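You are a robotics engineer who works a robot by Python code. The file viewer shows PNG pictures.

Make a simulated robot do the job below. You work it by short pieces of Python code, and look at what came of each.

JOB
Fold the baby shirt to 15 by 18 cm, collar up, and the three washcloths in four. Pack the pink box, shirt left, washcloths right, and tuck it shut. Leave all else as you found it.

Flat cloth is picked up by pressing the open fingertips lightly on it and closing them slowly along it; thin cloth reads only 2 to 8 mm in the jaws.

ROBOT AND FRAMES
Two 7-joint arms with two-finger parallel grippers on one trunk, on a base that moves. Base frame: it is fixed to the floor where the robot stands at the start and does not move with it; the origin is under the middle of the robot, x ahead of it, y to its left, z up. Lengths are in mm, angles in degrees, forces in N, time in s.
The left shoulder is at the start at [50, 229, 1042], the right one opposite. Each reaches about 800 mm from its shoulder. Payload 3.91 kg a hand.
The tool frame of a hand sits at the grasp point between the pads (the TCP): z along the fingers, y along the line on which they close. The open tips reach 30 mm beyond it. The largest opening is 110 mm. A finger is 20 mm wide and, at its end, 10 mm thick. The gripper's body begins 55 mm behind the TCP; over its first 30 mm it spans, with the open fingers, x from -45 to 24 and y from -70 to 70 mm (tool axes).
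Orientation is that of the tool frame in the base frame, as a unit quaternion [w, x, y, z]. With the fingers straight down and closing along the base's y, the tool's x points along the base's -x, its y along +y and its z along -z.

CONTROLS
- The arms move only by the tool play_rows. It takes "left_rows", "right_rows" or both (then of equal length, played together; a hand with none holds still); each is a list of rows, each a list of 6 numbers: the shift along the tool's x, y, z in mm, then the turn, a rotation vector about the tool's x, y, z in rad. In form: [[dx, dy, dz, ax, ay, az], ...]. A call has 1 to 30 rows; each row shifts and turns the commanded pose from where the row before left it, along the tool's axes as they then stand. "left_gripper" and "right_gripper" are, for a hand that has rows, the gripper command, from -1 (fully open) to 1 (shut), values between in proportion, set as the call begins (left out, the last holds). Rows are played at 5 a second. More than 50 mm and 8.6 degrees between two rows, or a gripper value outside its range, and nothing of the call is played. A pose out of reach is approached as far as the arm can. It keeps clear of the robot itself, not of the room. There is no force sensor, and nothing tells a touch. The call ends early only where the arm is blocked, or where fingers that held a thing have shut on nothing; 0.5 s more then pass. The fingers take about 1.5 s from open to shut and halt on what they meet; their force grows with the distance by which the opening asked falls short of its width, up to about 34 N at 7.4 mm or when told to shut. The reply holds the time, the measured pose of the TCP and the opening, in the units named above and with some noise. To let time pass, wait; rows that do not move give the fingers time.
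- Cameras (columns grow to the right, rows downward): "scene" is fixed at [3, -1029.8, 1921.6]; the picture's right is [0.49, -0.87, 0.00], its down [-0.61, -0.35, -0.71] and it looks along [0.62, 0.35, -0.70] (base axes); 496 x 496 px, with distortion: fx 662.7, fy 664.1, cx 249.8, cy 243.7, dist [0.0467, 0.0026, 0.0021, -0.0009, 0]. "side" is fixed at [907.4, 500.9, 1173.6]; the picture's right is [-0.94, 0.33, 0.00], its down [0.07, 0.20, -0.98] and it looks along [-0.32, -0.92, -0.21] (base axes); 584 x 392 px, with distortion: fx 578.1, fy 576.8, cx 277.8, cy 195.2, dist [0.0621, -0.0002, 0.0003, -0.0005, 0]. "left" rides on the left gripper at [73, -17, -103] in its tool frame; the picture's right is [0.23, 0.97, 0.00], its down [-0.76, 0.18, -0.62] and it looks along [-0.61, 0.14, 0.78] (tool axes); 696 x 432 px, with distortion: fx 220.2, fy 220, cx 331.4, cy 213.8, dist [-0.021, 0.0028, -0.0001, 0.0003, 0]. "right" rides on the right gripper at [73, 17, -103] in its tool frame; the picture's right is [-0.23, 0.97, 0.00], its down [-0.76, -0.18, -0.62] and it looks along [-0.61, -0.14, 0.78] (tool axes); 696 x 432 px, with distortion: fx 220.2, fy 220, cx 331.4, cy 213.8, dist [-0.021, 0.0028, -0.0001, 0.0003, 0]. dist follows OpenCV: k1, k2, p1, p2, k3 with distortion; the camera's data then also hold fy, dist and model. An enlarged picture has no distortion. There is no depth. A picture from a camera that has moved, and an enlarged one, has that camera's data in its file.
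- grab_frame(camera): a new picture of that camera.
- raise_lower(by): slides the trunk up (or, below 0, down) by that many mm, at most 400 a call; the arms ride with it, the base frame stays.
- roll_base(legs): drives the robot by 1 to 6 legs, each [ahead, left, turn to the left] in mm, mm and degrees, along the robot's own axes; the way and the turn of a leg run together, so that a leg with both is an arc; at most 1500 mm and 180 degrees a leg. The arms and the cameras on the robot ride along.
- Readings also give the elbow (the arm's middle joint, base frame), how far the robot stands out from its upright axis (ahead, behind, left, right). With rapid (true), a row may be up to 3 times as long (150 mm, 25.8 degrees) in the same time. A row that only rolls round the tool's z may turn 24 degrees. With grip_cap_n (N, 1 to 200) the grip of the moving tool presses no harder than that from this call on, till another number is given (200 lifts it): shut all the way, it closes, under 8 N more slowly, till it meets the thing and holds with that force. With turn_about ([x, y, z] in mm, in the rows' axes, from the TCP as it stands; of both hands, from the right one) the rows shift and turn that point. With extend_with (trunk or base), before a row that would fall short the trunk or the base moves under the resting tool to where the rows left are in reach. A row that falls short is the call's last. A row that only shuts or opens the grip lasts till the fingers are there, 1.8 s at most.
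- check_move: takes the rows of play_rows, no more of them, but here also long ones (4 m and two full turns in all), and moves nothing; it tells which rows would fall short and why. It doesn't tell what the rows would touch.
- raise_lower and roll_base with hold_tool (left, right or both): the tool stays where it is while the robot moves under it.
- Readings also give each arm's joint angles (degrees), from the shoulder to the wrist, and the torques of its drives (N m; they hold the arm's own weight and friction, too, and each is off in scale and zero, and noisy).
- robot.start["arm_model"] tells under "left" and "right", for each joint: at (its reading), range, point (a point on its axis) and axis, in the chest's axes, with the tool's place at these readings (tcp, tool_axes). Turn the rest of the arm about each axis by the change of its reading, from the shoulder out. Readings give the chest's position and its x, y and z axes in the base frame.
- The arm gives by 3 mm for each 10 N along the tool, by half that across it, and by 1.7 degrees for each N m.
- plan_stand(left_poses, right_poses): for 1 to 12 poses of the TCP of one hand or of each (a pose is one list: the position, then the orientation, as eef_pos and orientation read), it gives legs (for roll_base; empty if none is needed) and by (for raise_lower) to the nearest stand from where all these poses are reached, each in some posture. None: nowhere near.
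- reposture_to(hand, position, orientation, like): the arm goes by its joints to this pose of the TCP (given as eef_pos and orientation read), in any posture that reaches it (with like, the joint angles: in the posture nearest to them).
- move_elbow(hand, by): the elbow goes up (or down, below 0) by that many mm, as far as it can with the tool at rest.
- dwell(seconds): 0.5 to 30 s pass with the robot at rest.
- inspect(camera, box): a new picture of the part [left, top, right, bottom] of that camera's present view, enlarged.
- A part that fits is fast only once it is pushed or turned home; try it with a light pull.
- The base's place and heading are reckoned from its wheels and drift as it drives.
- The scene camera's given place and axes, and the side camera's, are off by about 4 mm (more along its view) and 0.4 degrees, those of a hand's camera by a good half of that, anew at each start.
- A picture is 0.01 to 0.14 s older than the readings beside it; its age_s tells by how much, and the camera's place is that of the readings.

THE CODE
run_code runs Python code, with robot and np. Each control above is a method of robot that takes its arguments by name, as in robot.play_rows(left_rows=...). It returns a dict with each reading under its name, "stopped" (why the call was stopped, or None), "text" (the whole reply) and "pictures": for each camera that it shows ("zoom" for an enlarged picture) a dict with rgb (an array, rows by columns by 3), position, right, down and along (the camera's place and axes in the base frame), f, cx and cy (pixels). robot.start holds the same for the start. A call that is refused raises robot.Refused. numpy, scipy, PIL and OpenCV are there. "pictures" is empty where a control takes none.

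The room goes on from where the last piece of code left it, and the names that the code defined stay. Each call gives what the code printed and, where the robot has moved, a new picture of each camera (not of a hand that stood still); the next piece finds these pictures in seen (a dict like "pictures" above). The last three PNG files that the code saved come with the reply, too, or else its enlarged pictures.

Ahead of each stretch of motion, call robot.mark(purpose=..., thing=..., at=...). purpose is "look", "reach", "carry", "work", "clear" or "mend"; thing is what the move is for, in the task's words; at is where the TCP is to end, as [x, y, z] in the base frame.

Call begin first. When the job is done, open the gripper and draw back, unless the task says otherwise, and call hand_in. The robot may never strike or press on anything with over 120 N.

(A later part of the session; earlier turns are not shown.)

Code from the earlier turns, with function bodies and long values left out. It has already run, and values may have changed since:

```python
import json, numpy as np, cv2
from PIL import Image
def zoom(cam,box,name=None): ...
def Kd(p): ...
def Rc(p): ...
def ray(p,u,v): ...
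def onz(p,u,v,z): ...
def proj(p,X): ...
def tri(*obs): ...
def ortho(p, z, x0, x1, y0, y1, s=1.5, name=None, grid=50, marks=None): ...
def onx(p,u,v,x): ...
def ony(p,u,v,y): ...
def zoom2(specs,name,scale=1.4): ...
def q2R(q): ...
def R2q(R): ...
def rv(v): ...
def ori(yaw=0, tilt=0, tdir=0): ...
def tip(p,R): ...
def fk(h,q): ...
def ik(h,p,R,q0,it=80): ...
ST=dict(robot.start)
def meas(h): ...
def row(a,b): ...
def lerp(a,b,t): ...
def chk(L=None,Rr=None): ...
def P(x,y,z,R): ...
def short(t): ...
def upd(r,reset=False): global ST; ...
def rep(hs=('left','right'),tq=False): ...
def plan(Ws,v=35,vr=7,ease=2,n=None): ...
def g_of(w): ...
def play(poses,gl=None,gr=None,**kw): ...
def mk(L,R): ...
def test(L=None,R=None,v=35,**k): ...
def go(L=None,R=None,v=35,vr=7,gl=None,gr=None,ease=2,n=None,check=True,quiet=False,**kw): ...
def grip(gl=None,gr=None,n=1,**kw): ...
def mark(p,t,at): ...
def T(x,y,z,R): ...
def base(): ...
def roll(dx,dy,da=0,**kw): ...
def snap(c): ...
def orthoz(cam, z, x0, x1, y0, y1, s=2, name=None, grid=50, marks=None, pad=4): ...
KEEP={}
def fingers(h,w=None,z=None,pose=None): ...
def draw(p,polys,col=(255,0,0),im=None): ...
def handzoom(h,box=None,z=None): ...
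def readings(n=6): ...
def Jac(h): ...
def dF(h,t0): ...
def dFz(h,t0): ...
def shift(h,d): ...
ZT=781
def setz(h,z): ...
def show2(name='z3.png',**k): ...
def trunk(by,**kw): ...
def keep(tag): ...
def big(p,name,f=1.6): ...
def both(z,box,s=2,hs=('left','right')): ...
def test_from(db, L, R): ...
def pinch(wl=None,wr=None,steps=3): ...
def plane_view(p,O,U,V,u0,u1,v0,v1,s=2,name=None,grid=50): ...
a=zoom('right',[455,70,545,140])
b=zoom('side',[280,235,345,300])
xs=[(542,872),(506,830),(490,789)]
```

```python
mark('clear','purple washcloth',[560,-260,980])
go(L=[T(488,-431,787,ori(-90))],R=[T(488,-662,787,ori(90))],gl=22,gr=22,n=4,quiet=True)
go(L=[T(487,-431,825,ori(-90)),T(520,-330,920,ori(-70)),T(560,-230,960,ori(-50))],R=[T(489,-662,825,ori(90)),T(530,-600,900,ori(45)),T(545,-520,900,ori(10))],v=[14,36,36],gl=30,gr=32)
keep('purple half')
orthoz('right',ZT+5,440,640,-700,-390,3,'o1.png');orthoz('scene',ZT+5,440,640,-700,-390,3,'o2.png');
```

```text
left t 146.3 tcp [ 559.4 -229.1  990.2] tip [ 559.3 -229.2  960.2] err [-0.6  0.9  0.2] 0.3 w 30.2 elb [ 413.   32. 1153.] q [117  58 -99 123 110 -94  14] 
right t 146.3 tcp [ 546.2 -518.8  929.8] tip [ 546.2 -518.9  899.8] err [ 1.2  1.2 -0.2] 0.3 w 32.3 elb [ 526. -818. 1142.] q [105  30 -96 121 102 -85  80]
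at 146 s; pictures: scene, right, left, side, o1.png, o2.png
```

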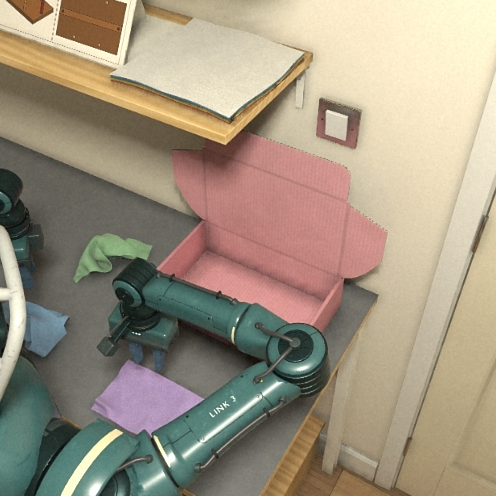

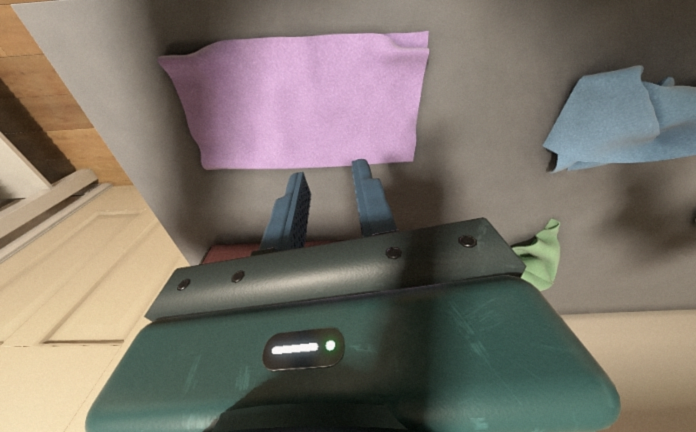

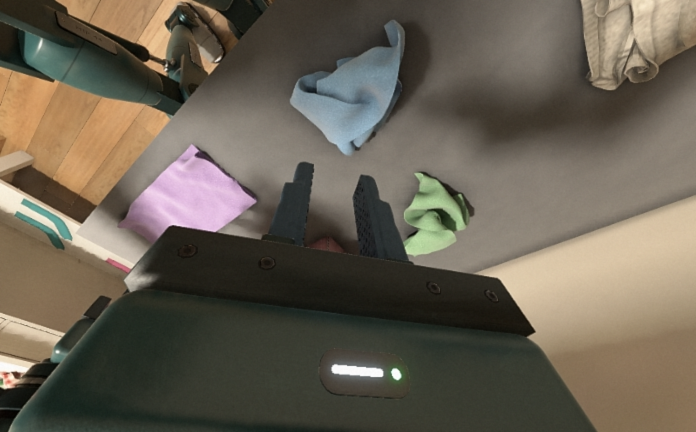

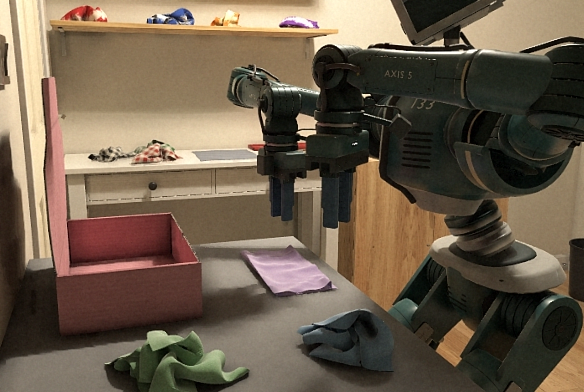

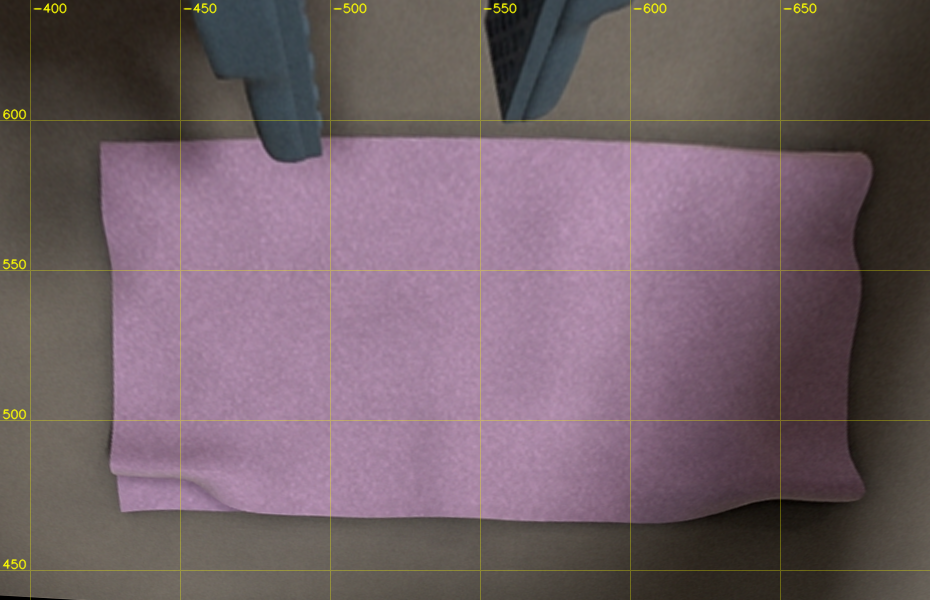

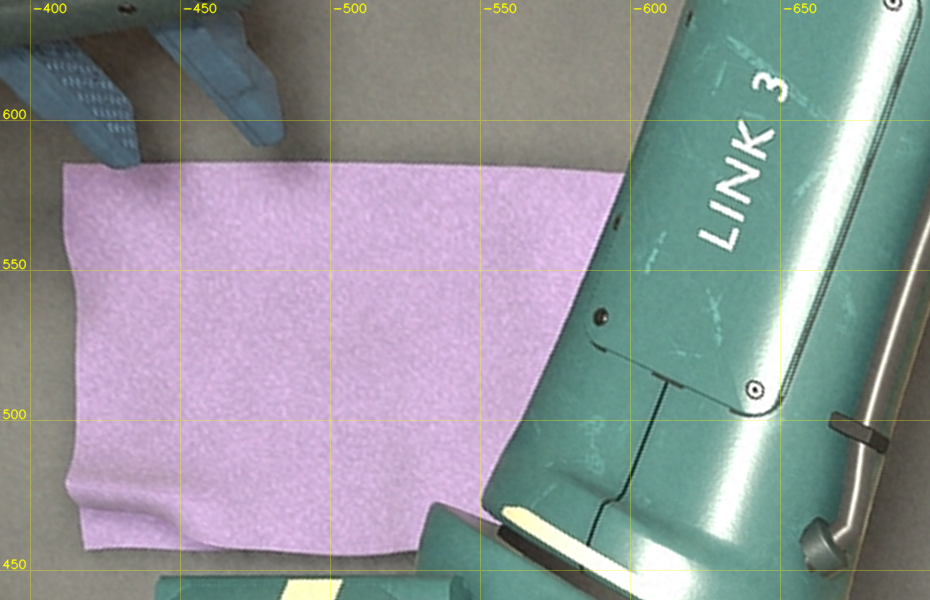

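```python
KEEP['blue_l3']=zoom('left',[275,5,425,165]);KEEP['green_l3']=zoom('left',[385,160,490,265]);KEEP['b3']=base().copy()
mark('reach','purple washcloth',[524,-439,810])
go(R=[T(528,-448,850,ori(0)),T(524,-439,812,ori(0))],v=[30,18],gr=35)
p,im=handzoom('right',z=ZT+2); big({'rgb':im},'z1.png',1.3)
```

```text
right t 148.0 tcp [ 524.8 -437.9  841.7] tip [ 524.7 -438.1  811.7] err [ 0.8  1.1 -0.3] 0.4 w 35.3 elb [ 562. -726. 1105.] q [  97   13 -104  114   91  -76  101]
at 148 s; pictures: scene, right, side, z1.png
```

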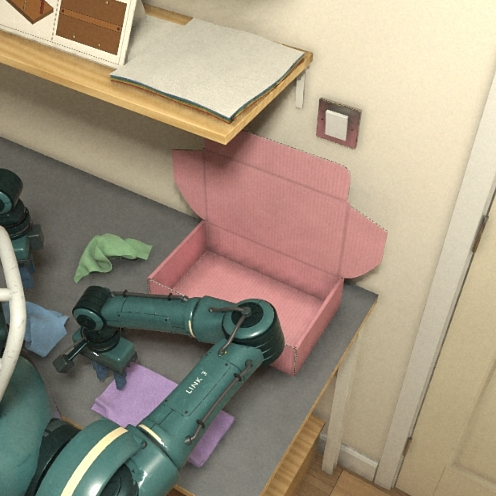

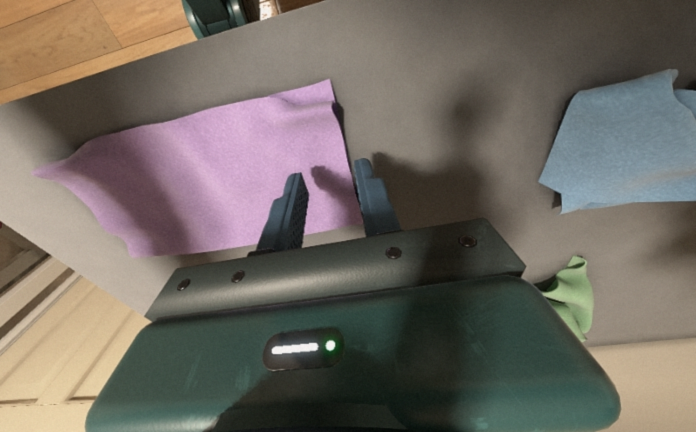

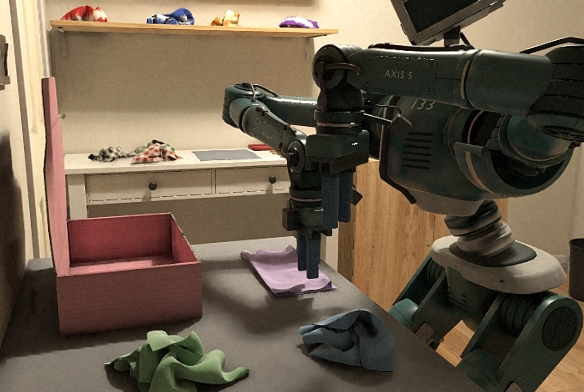

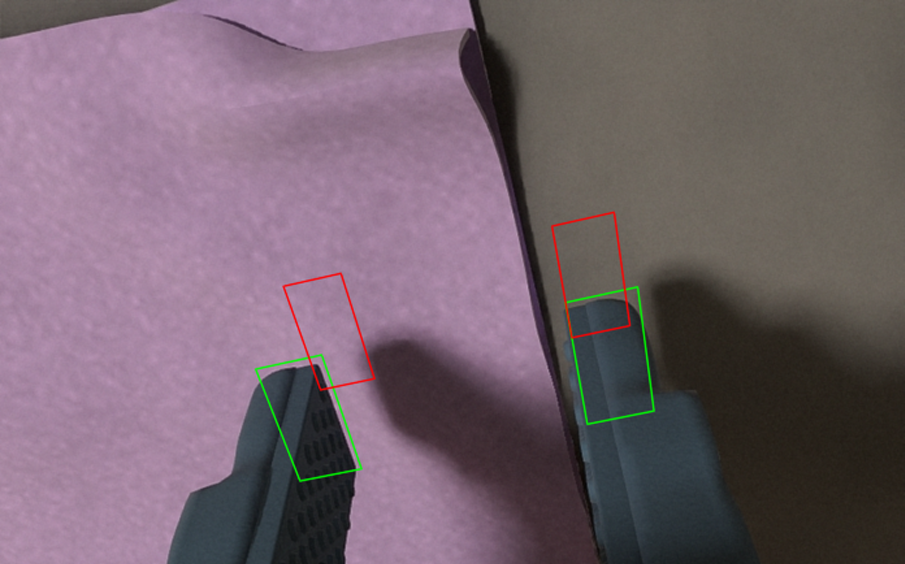

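```python
go(R=[T(524,-439,778.5,ori(0))],v=10)
pinch(None,35)
p,im0=handzoom('right');print(ST['right_grip_width'])
assert ST['right_grip_width']>1.5
mark('work','purple washcloth',[524,-640,822])
go(R=[T(524,-448,812,ori(0)),T(524,-482,855,ori(0,6,90)),T(524,-535,875,ori(0,14,90))],v=16)
p,im=handzoom('right',[130,40,480,270]); Image.fromarray(np.hstack([im0,im])).save('z1.png')
orthoz('right',ZT+5,440,640,-700,-390,3,'o1.png');big(zoom('side',[225,205,365,310]),'z2.png',1.3)
```

```text
right t 149.3 tcp [ 524.9 -438.   811.4] tip [ 525.  -438.2  781.4] err [0.9 1.  2.9] 0.4 w 35.5 elb [ 564. -722. 1087.] q [  94   12 -107  113   87  -74  102] 
8.2
right t 154.2 tcp [ 524.5 -540.6  903.9] tip [ 524.4 -533.5  874.7] err [ 0.5  1.7 -0.2] 0.4 w 2.5 elb [ 488. -883. 1115.] q [101  45 -98 132  97 -71  87]
at 155 s; pictures: scene, right, side, z1.png, o1.png, z2.png
```

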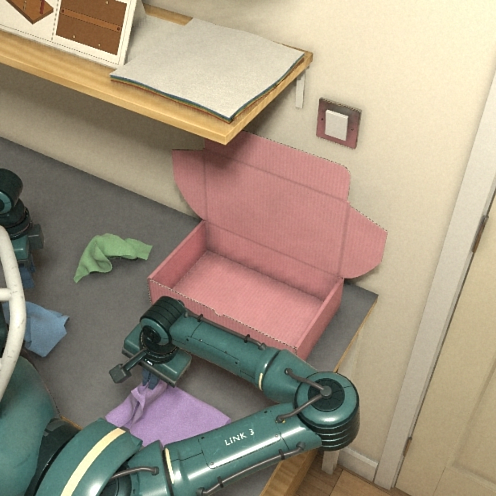

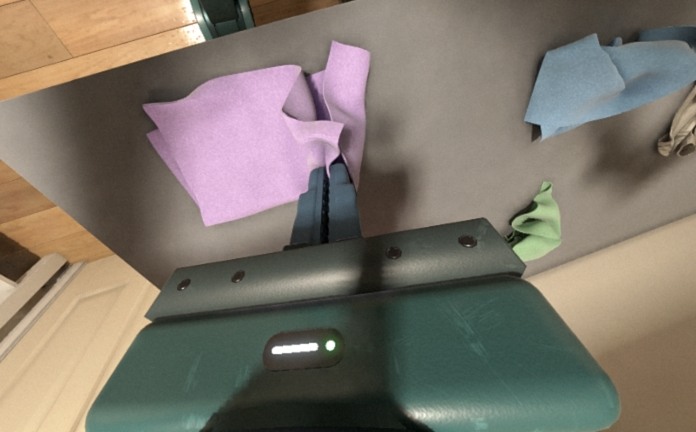

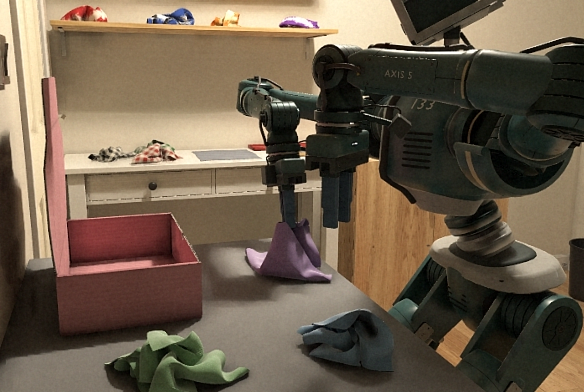

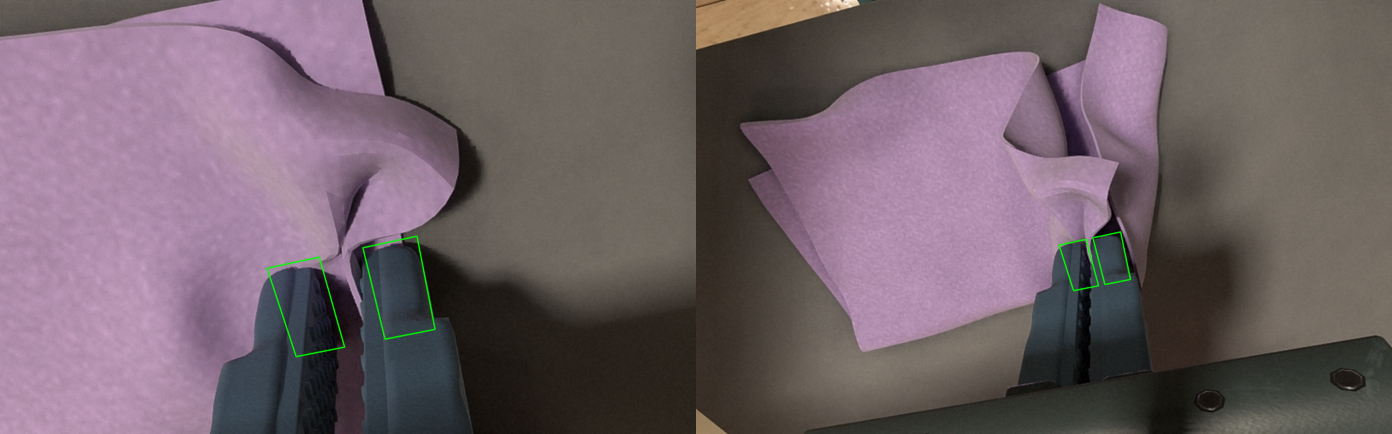

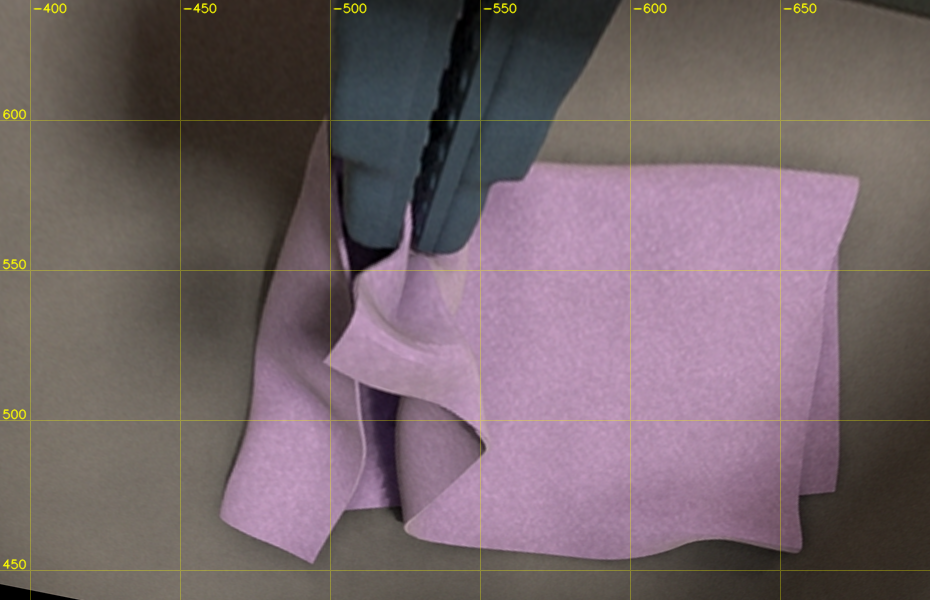

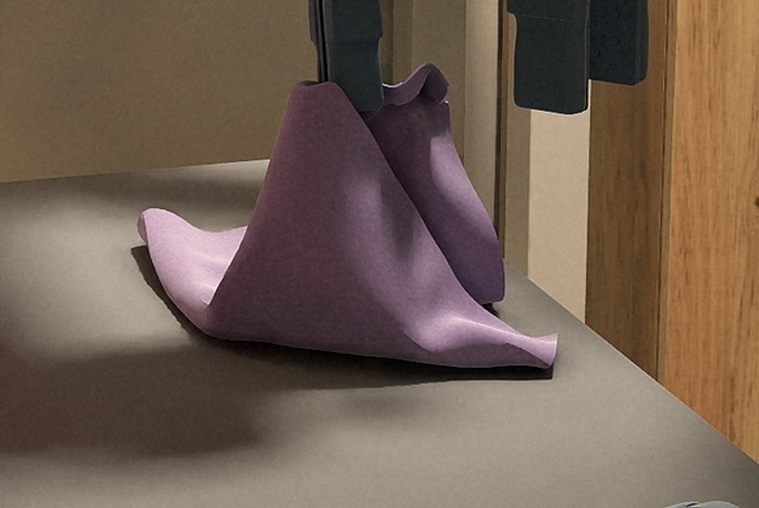

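```python
mark('mend','purple washcloth',[528,-450,820])
go(R=[T(526,-490,858,ori(0,6,90)),T(528,-458,820,ori(0)),T(530,-448,790,ori(0))],v=16)
p,im=handzoom('right',[130,40,480,270]); big({'rgb':im},'z1.png',1.5)
orthoz('right',ZT+5,440,640,-700,-390,3,'o1.png');big(zoom('side',[225,205,365,310]),'z2.png',1.3)
```

```text
right t 157.5 tcp [ 530.4 -446.3  818.8] tip [ 530.5 -446.3  788.8] err [ 0.4  1.7 -1.2] 0.2 w 2.5 elb [ 562. -733. 1095.] q [  95   14 -107  114   88  -74  100]
at 157 s; pictures: scene, right, side, z1.png, o1.png, z2.png
```

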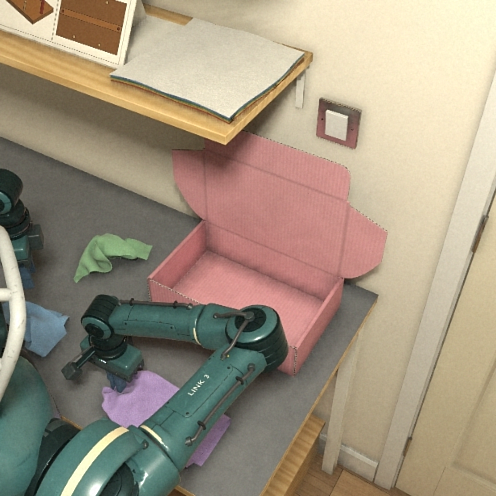

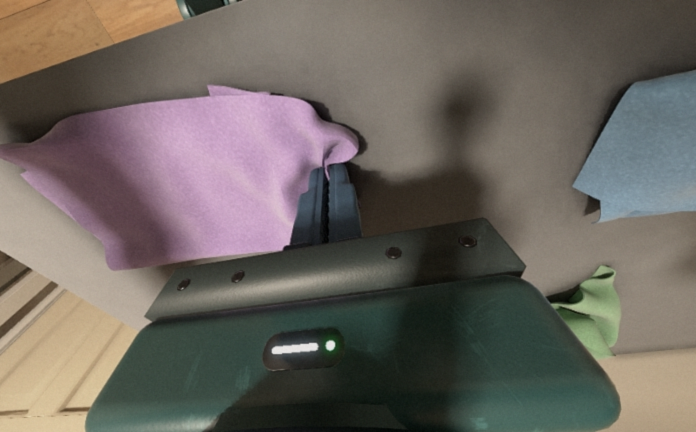

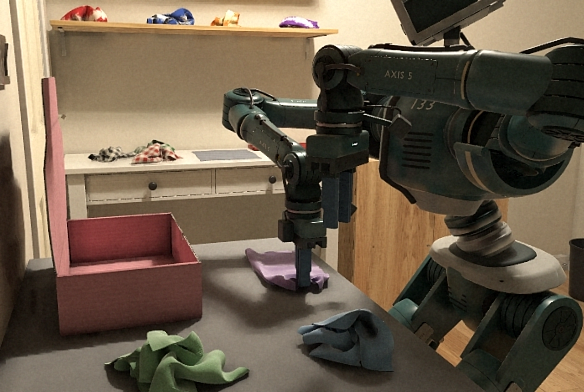

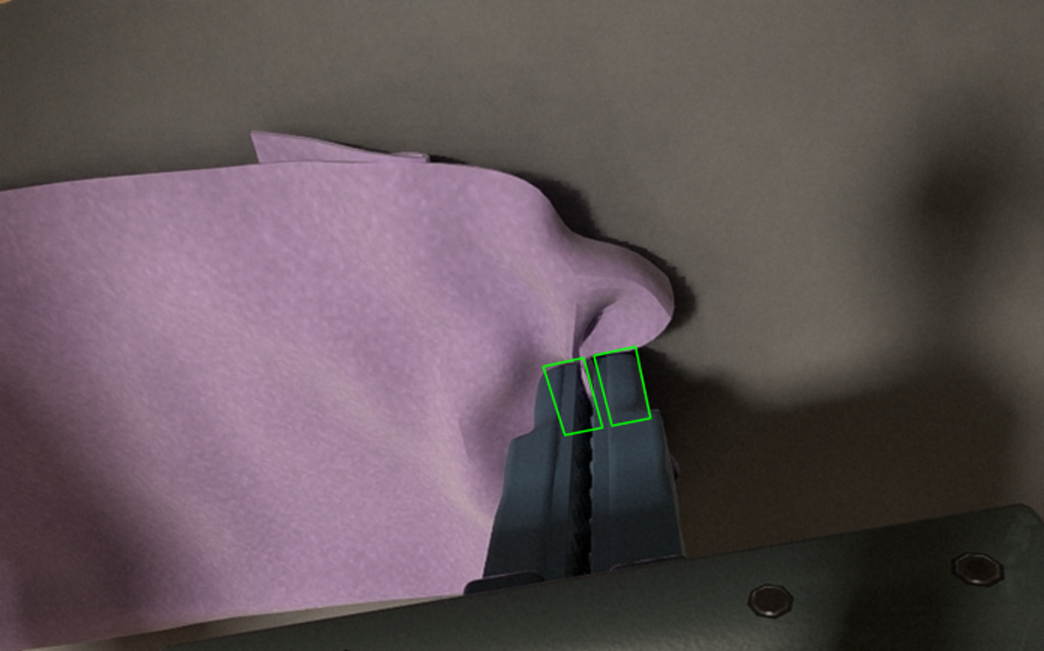

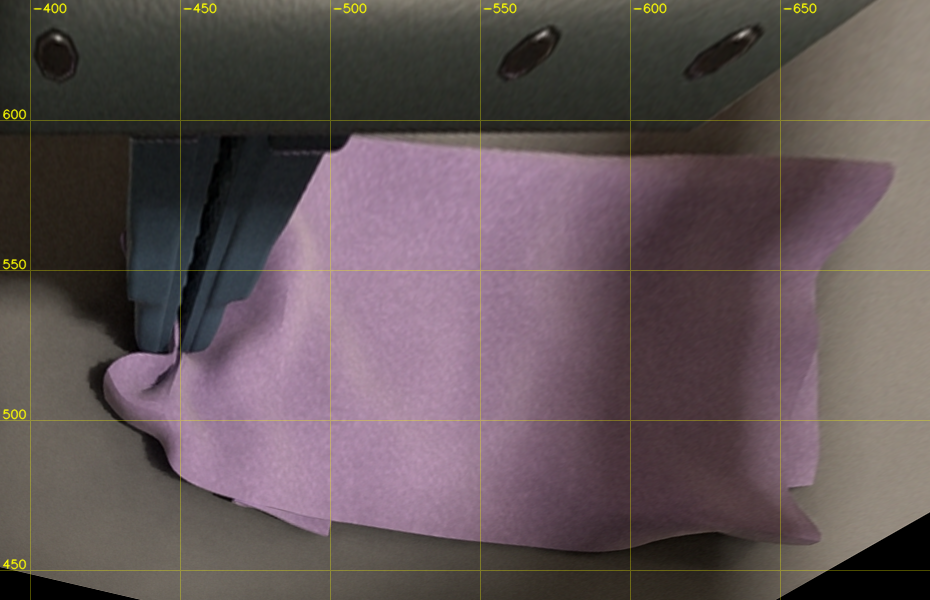

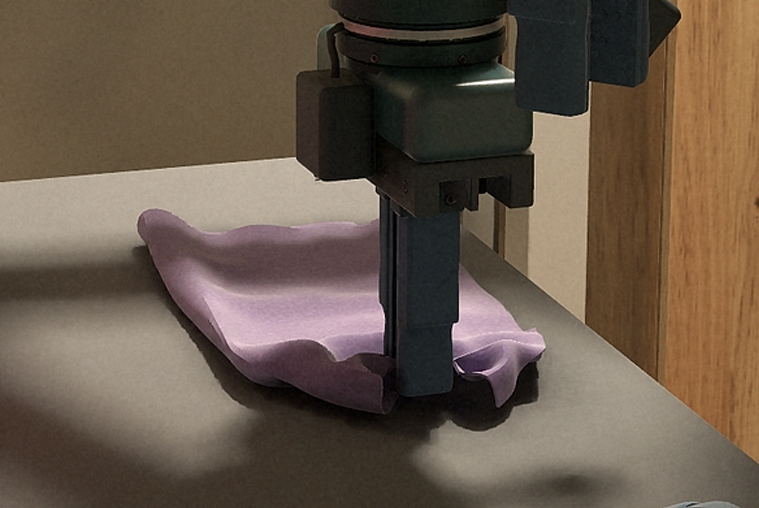

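```python
mark('mend','purple washcloth',[470,-650,830])
go(R=[T(530,-448,790,ori(0))],gr=24,n=3,quiet=True)
go(L=[T(555,-235,955,ori(-55)),T(530,-330,920,ori(-75)),T(505,-395,880,ori(-90))],R=[T(531,-448,830,ori(0)),T(520,-560,895,ori(45)),T(490,-630,880,ori(90))],v=[16,36,36],gl=30,gr=30)
keep('redo')
both(ZT+8,(430,640,-710,-380),3)
big(zoom('side',[225,225,365,310]),'z2.png',1.5)
```

```text
left t 162.3 tcp [ 504.5 -394.5  910.2] tip [ 504.6 -394.5  880.2] err [-0.5  0.5  0.2] 0.2 w 30.2 elb [ 527.  -99. 1151.] q [ 106   26 -100  127  100  -80    8] 
right t 162.3 tcp [ 490.2 -628.9  909.5] tip [ 490.2 -628.9  879.5] err [ 0.2  1.1 -0.5] 0.1 w 29.5 elb [ 443. -926. 1107.] q [101  57 -95 141  97 -88  -5]
at 162 s; pictures: scene, right, left, side, o1.png, o2.png, z2.png
```

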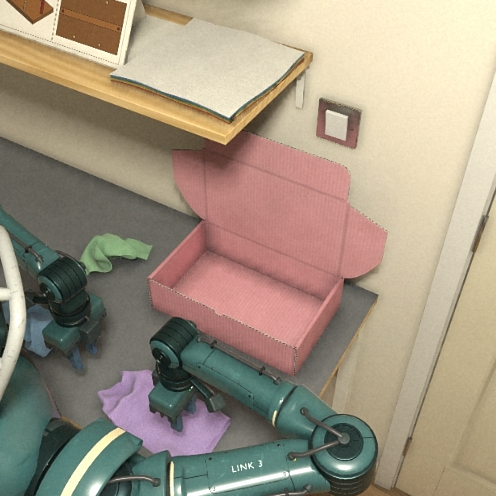

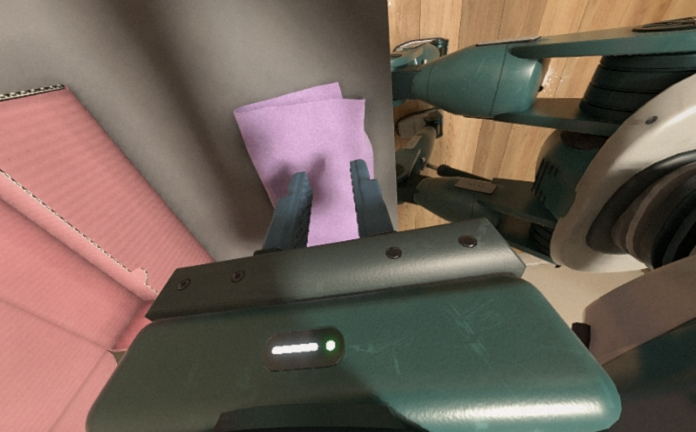

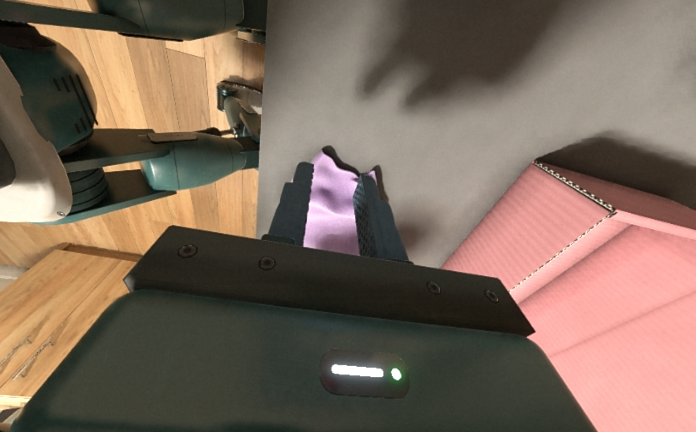

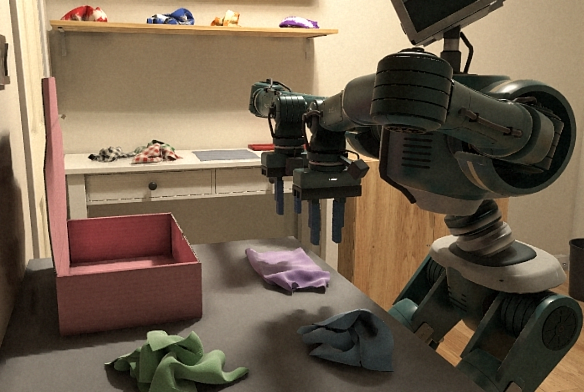

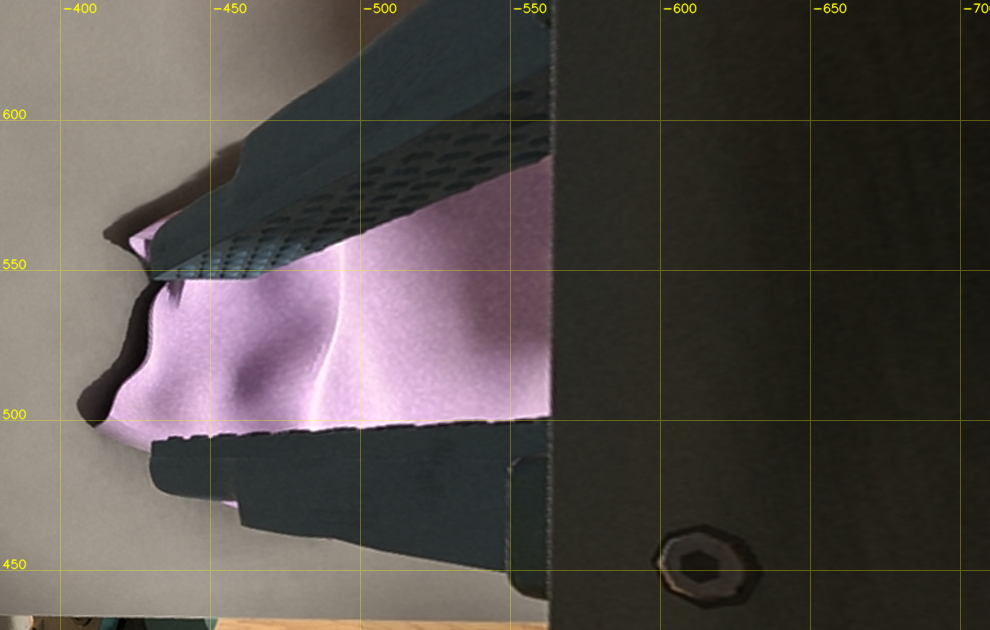

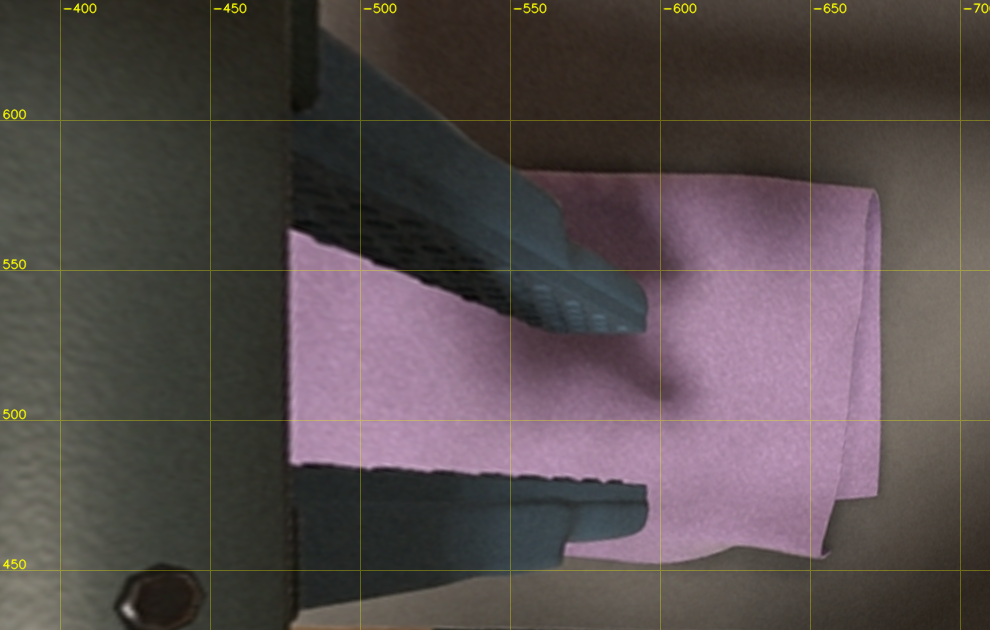

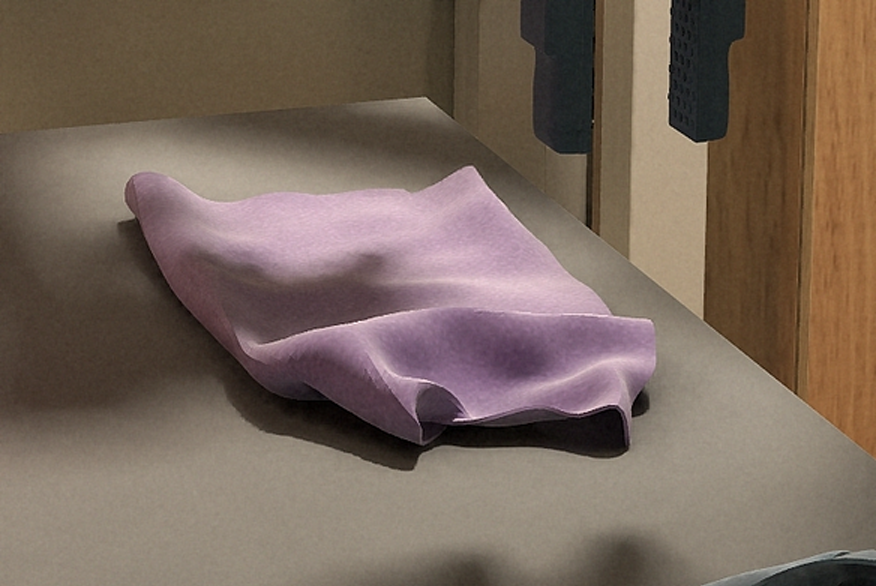

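```python
mark('mend','purple washcloth',[460,-648,812])
trunk(50,hold_tool='both')
go(L=[T(498,-425,840,ori(-115)),T(498,-427,815,ori(-121))],R=[T(465,-646,842,ori(90)),T(460,-648,818,ori(90))],v=[26,16],gl=33,gr=27)
show2(z=ZT+3)
```

```text
chest [204.6, -451.2, 1120.5]
right hand would fall short: row 3, 4 (row 3: joint 4 at its end (1 is at the shoulder); short by 5.0 mm and 0.0 degrees; the last pose is in reach with the trunk moved by 50.0 mm; with extend_with the robot looks for a place from which the rows are in reach)
Traceback (most recent call last):
  File "code58", line 4, in <module>
    go(L=[T(498,-425,840,ori(-115)),T(498,-427,815,ori(-121))],R=[T(465,-646,842,ori(90)),T(460,-648,818,ori(90))],v=[26,16],gl=33,gr=27)
    ~~^^^^^^^^^^^^^^^^^^^^^^^^^^^^^^^^^^^^^^^^^^^^^^^^^^^^^^^^^^^^^^^^^^^^^^^^^^^^^^^^^^^^^^^^^^^^^^^^^^^^^^^^^^^^^^^^^^^^^^^^^^^^^^^^^^^
  File "code10", line 68, in go
    print(t); raise RuntimeError('not in reach')
              ^^^^^^^^^^^^^^^^^^^^^^^^^^^^^^^^^^
RuntimeError: not in reach
at 164 s; pictures: scene, side
```

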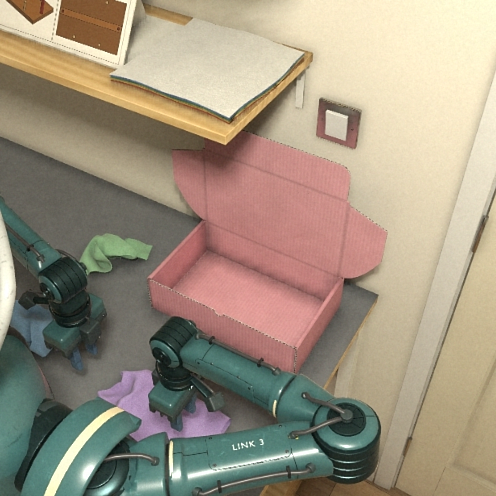

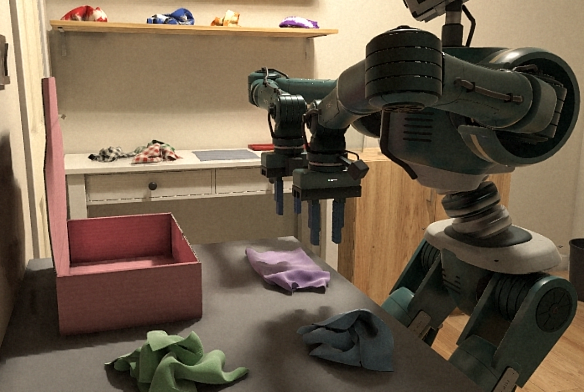

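```python
oR=ori(90,9,-120)
go(L=[T(498,-425,840,ori(-115)),T(498,-427,815,ori(-121))],R=[T(467,-646,842,ori(90,12,-130)),T(460,-648,818,oR)],v=[26,16],gl=33,gr=27)
show2(z=ZT+3)
```

```text
left t 165.7 tcp [ 497.4 -427.2  845.3] tip [ 497.4 -427.1  815.3] err [-0.6 -0.2  0.3] 0.4 w 33.3 elb [ 555. -151. 1139.] q [  94   16 -112  122   83  -70  -16] 
right t 165.7 tcp [ 462.2 -644.3  847.4] tip [ 460.  -648.4  817.8] err [-0.1 -0.4 -0.2] 0.4 w 26.5 elb [ 465. -909. 1108.] q [  88   52 -110  140   76  -85    1]
at 166 s; pictures: scene, right, left, side, z3.png
```

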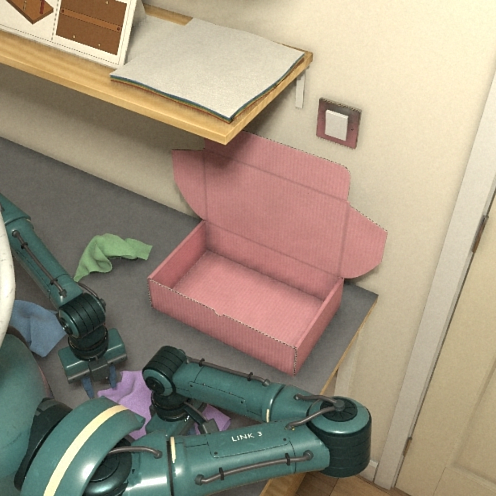

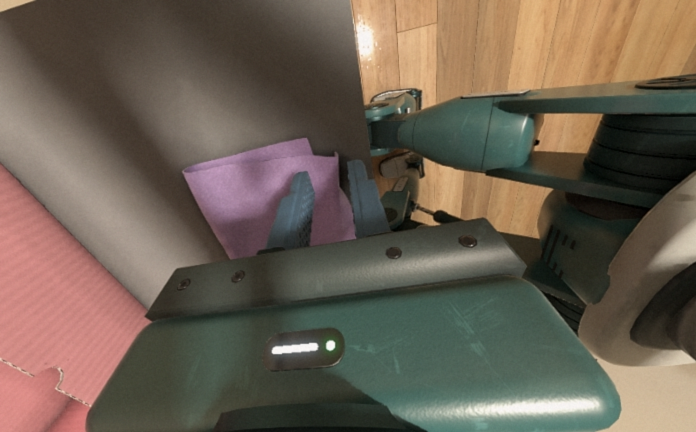

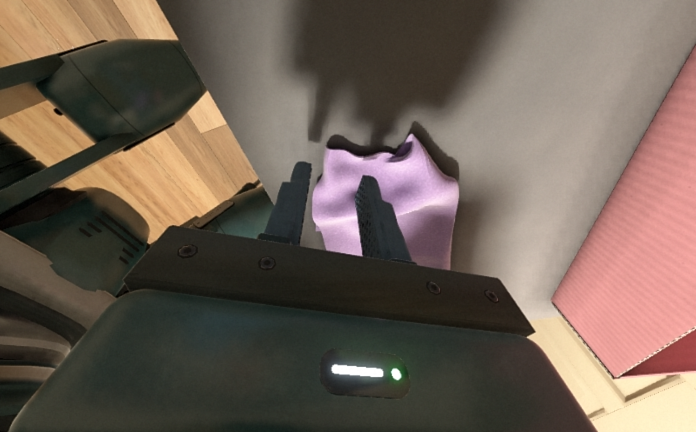

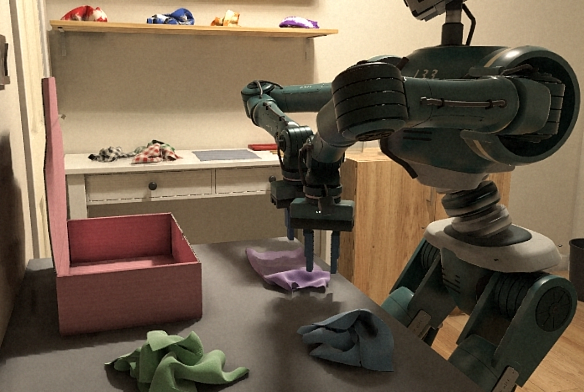

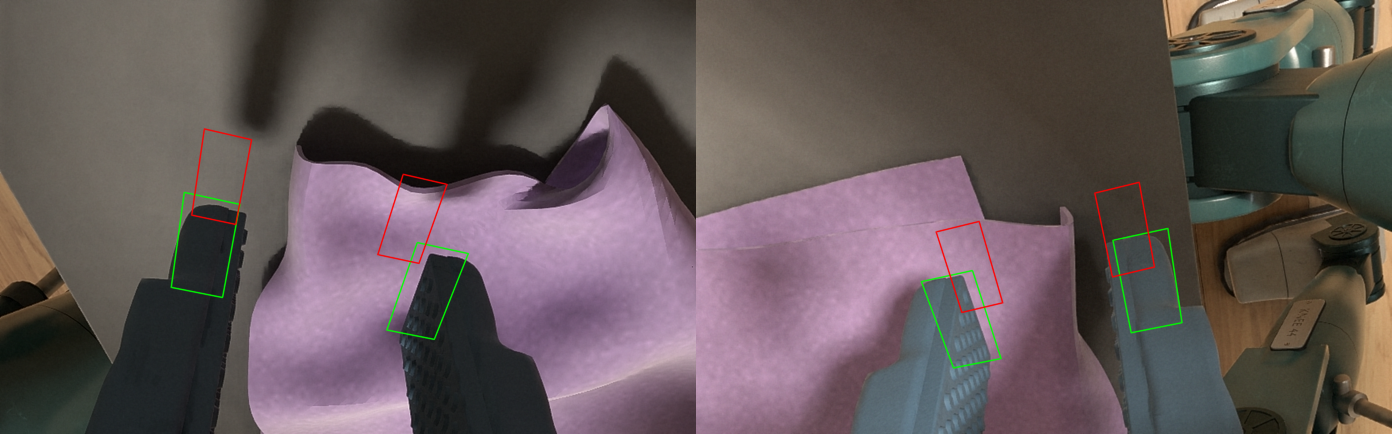

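```python
go(L=[T(500,-428,779.5,ori(-121))],R=[T(460,-647,783.5,ori(90,5,-110))],v=10)
pinch(33,27)
rep();show2()
```

```text
left t 167.3 tcp [ 499.7 -428.1  811.1] tip [ 499.8 -428.1  781.1] err [-0.3 -0.1  1.6] 0.2 w 33.1 elb [ 556. -157. 1117.] q [  90   15 -115  119   78  -68  -15] 
right t 167.3 tcp [ 460.2 -645.2  813.8] tip [ 459.4 -647.7  783.9] err [-0.7 -0.7  0.4] 0.3 w 26.6 elb [ 455. -917. 1089.] q [  83   54 -114  140   65  -80    1] 
left t 174.0 tcp [ 499.4 -428.4  811.2] tip [ 499.5 -428.4  781.2] err [-0.6 -0.4  1.7] 0.4 w 4.6 elb [ 556. -156. 1116.] q [  90   15 -115  119   78  -68  -15] 
right t 174.0 tcp [ 460.4 -645.1  813.9] tip [ 459.7 -647.7  784. ] err [-0.5 -0.6  0.5] 0.5 w 2.2 elb [ 455. -917. 1089.] q [  83   54 -114  140   65  -80    1]
at 174 s; pictures: scene, right, left, side, z3.png
```

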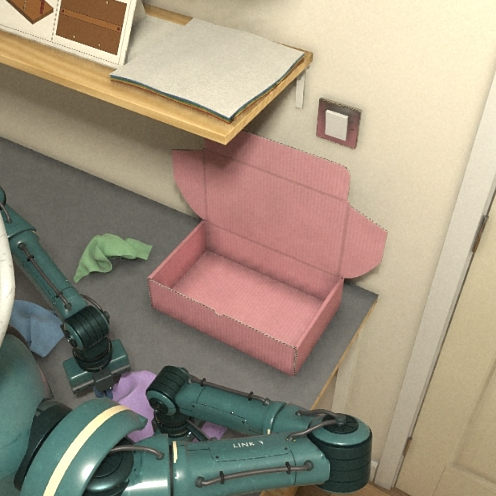

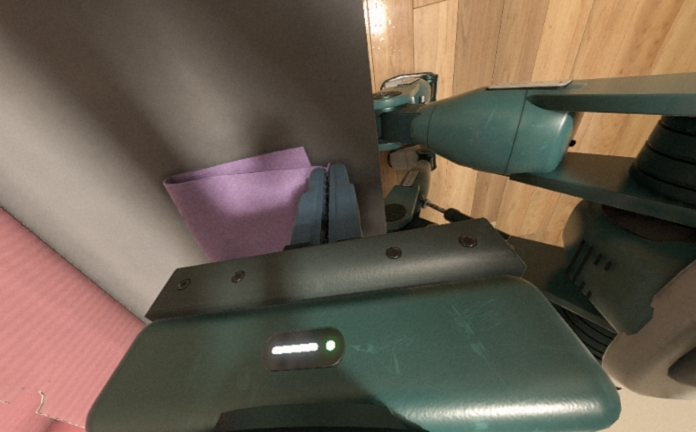

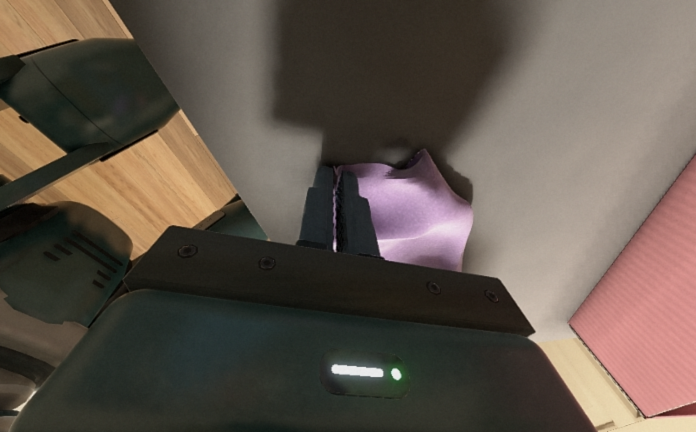

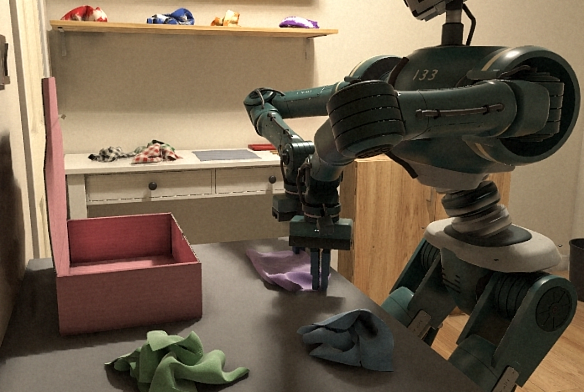

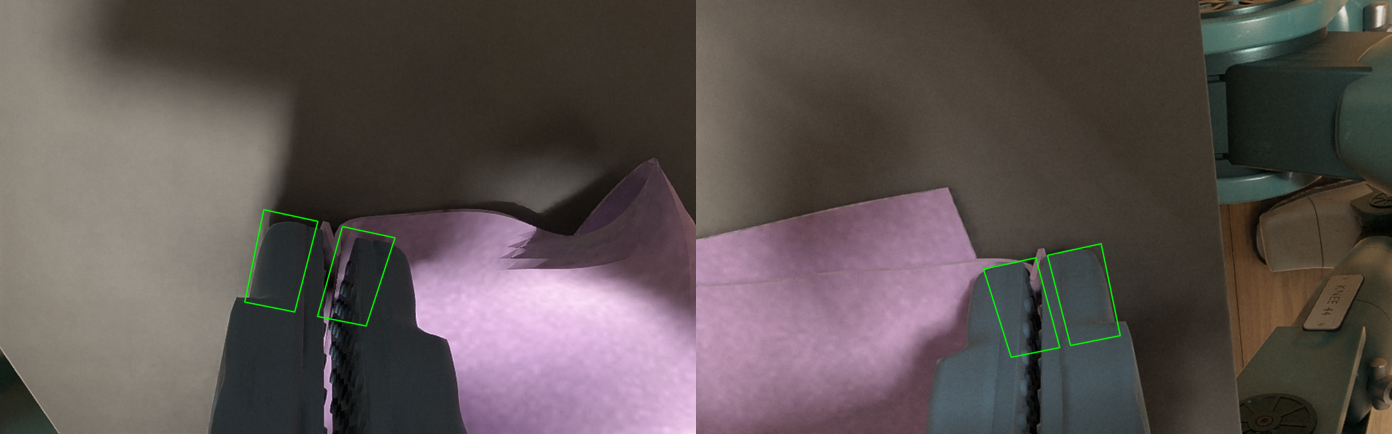

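```python
mark('mend','purple washcloth',[475,-356,1075])
go(L=[T(498,-398,850,ori(-108)),T(492,-365,950,ori(-95)),T(472,-356,1045,ori(-90))],R=[T(480,-620,850,ori(90,6,-110)),T(490,-590,950,ori(90,2,-110)),T(472,-583,1045,ori(90))],v=28)
def hangview(x,y0,y1,z1=1100,name='o1.png'):
    out=[]
    for c in('scene','side'):
        p=snap(c);uv=proj(p,[[x,y,z] for y in(y0,y1) for z in(780,z1)]);H,W=p['rgb'].shape[:2]
        b=[int(max(0,uv[:,0].min()-5)),int(max(0,uv[:,1].min()-5)),int(min(W,uv[:,0].max()+5)),int(min(H,uv[:,1].max()+5))]
        out.append(plane_view(zoom(c,b),[x,0,0],[0,1,0],[0,0,1],y0,y1,z1,780,2))
    Image.fromarray(np.hstack(out)).save(name)
hangview(464,-295,-645)
a=zoom('left',[220,40,450,260]);b=zoom('right',[210,40,440,260])
Image.fromarray(np.hstack([a['rgb'],b['rgb']])).save('z2.png')
```

```text
left t 176.9 tcp [ 471.9 -356.6 1076.3] tip [ 471.9 -356.7 1046.3] err [-0.1 -0.6  1.3] 0.4 w 2.4 elb [ 475.  -55. 1262.] q [122  36 -88 130 123 -88   3] 
right t 176.9 tcp [ 471.7 -583.2 1075.1] tip [ 471.7 -583.3 1045.1] err [-0.3 -0.2  0.1] 0.3 w 2.2 elb [ 472. -880. 1223.] q [114  44 -81 134 121 -96   3]
at 179 s; pictures: scene, right, left, side, o1.png, z2.png
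```

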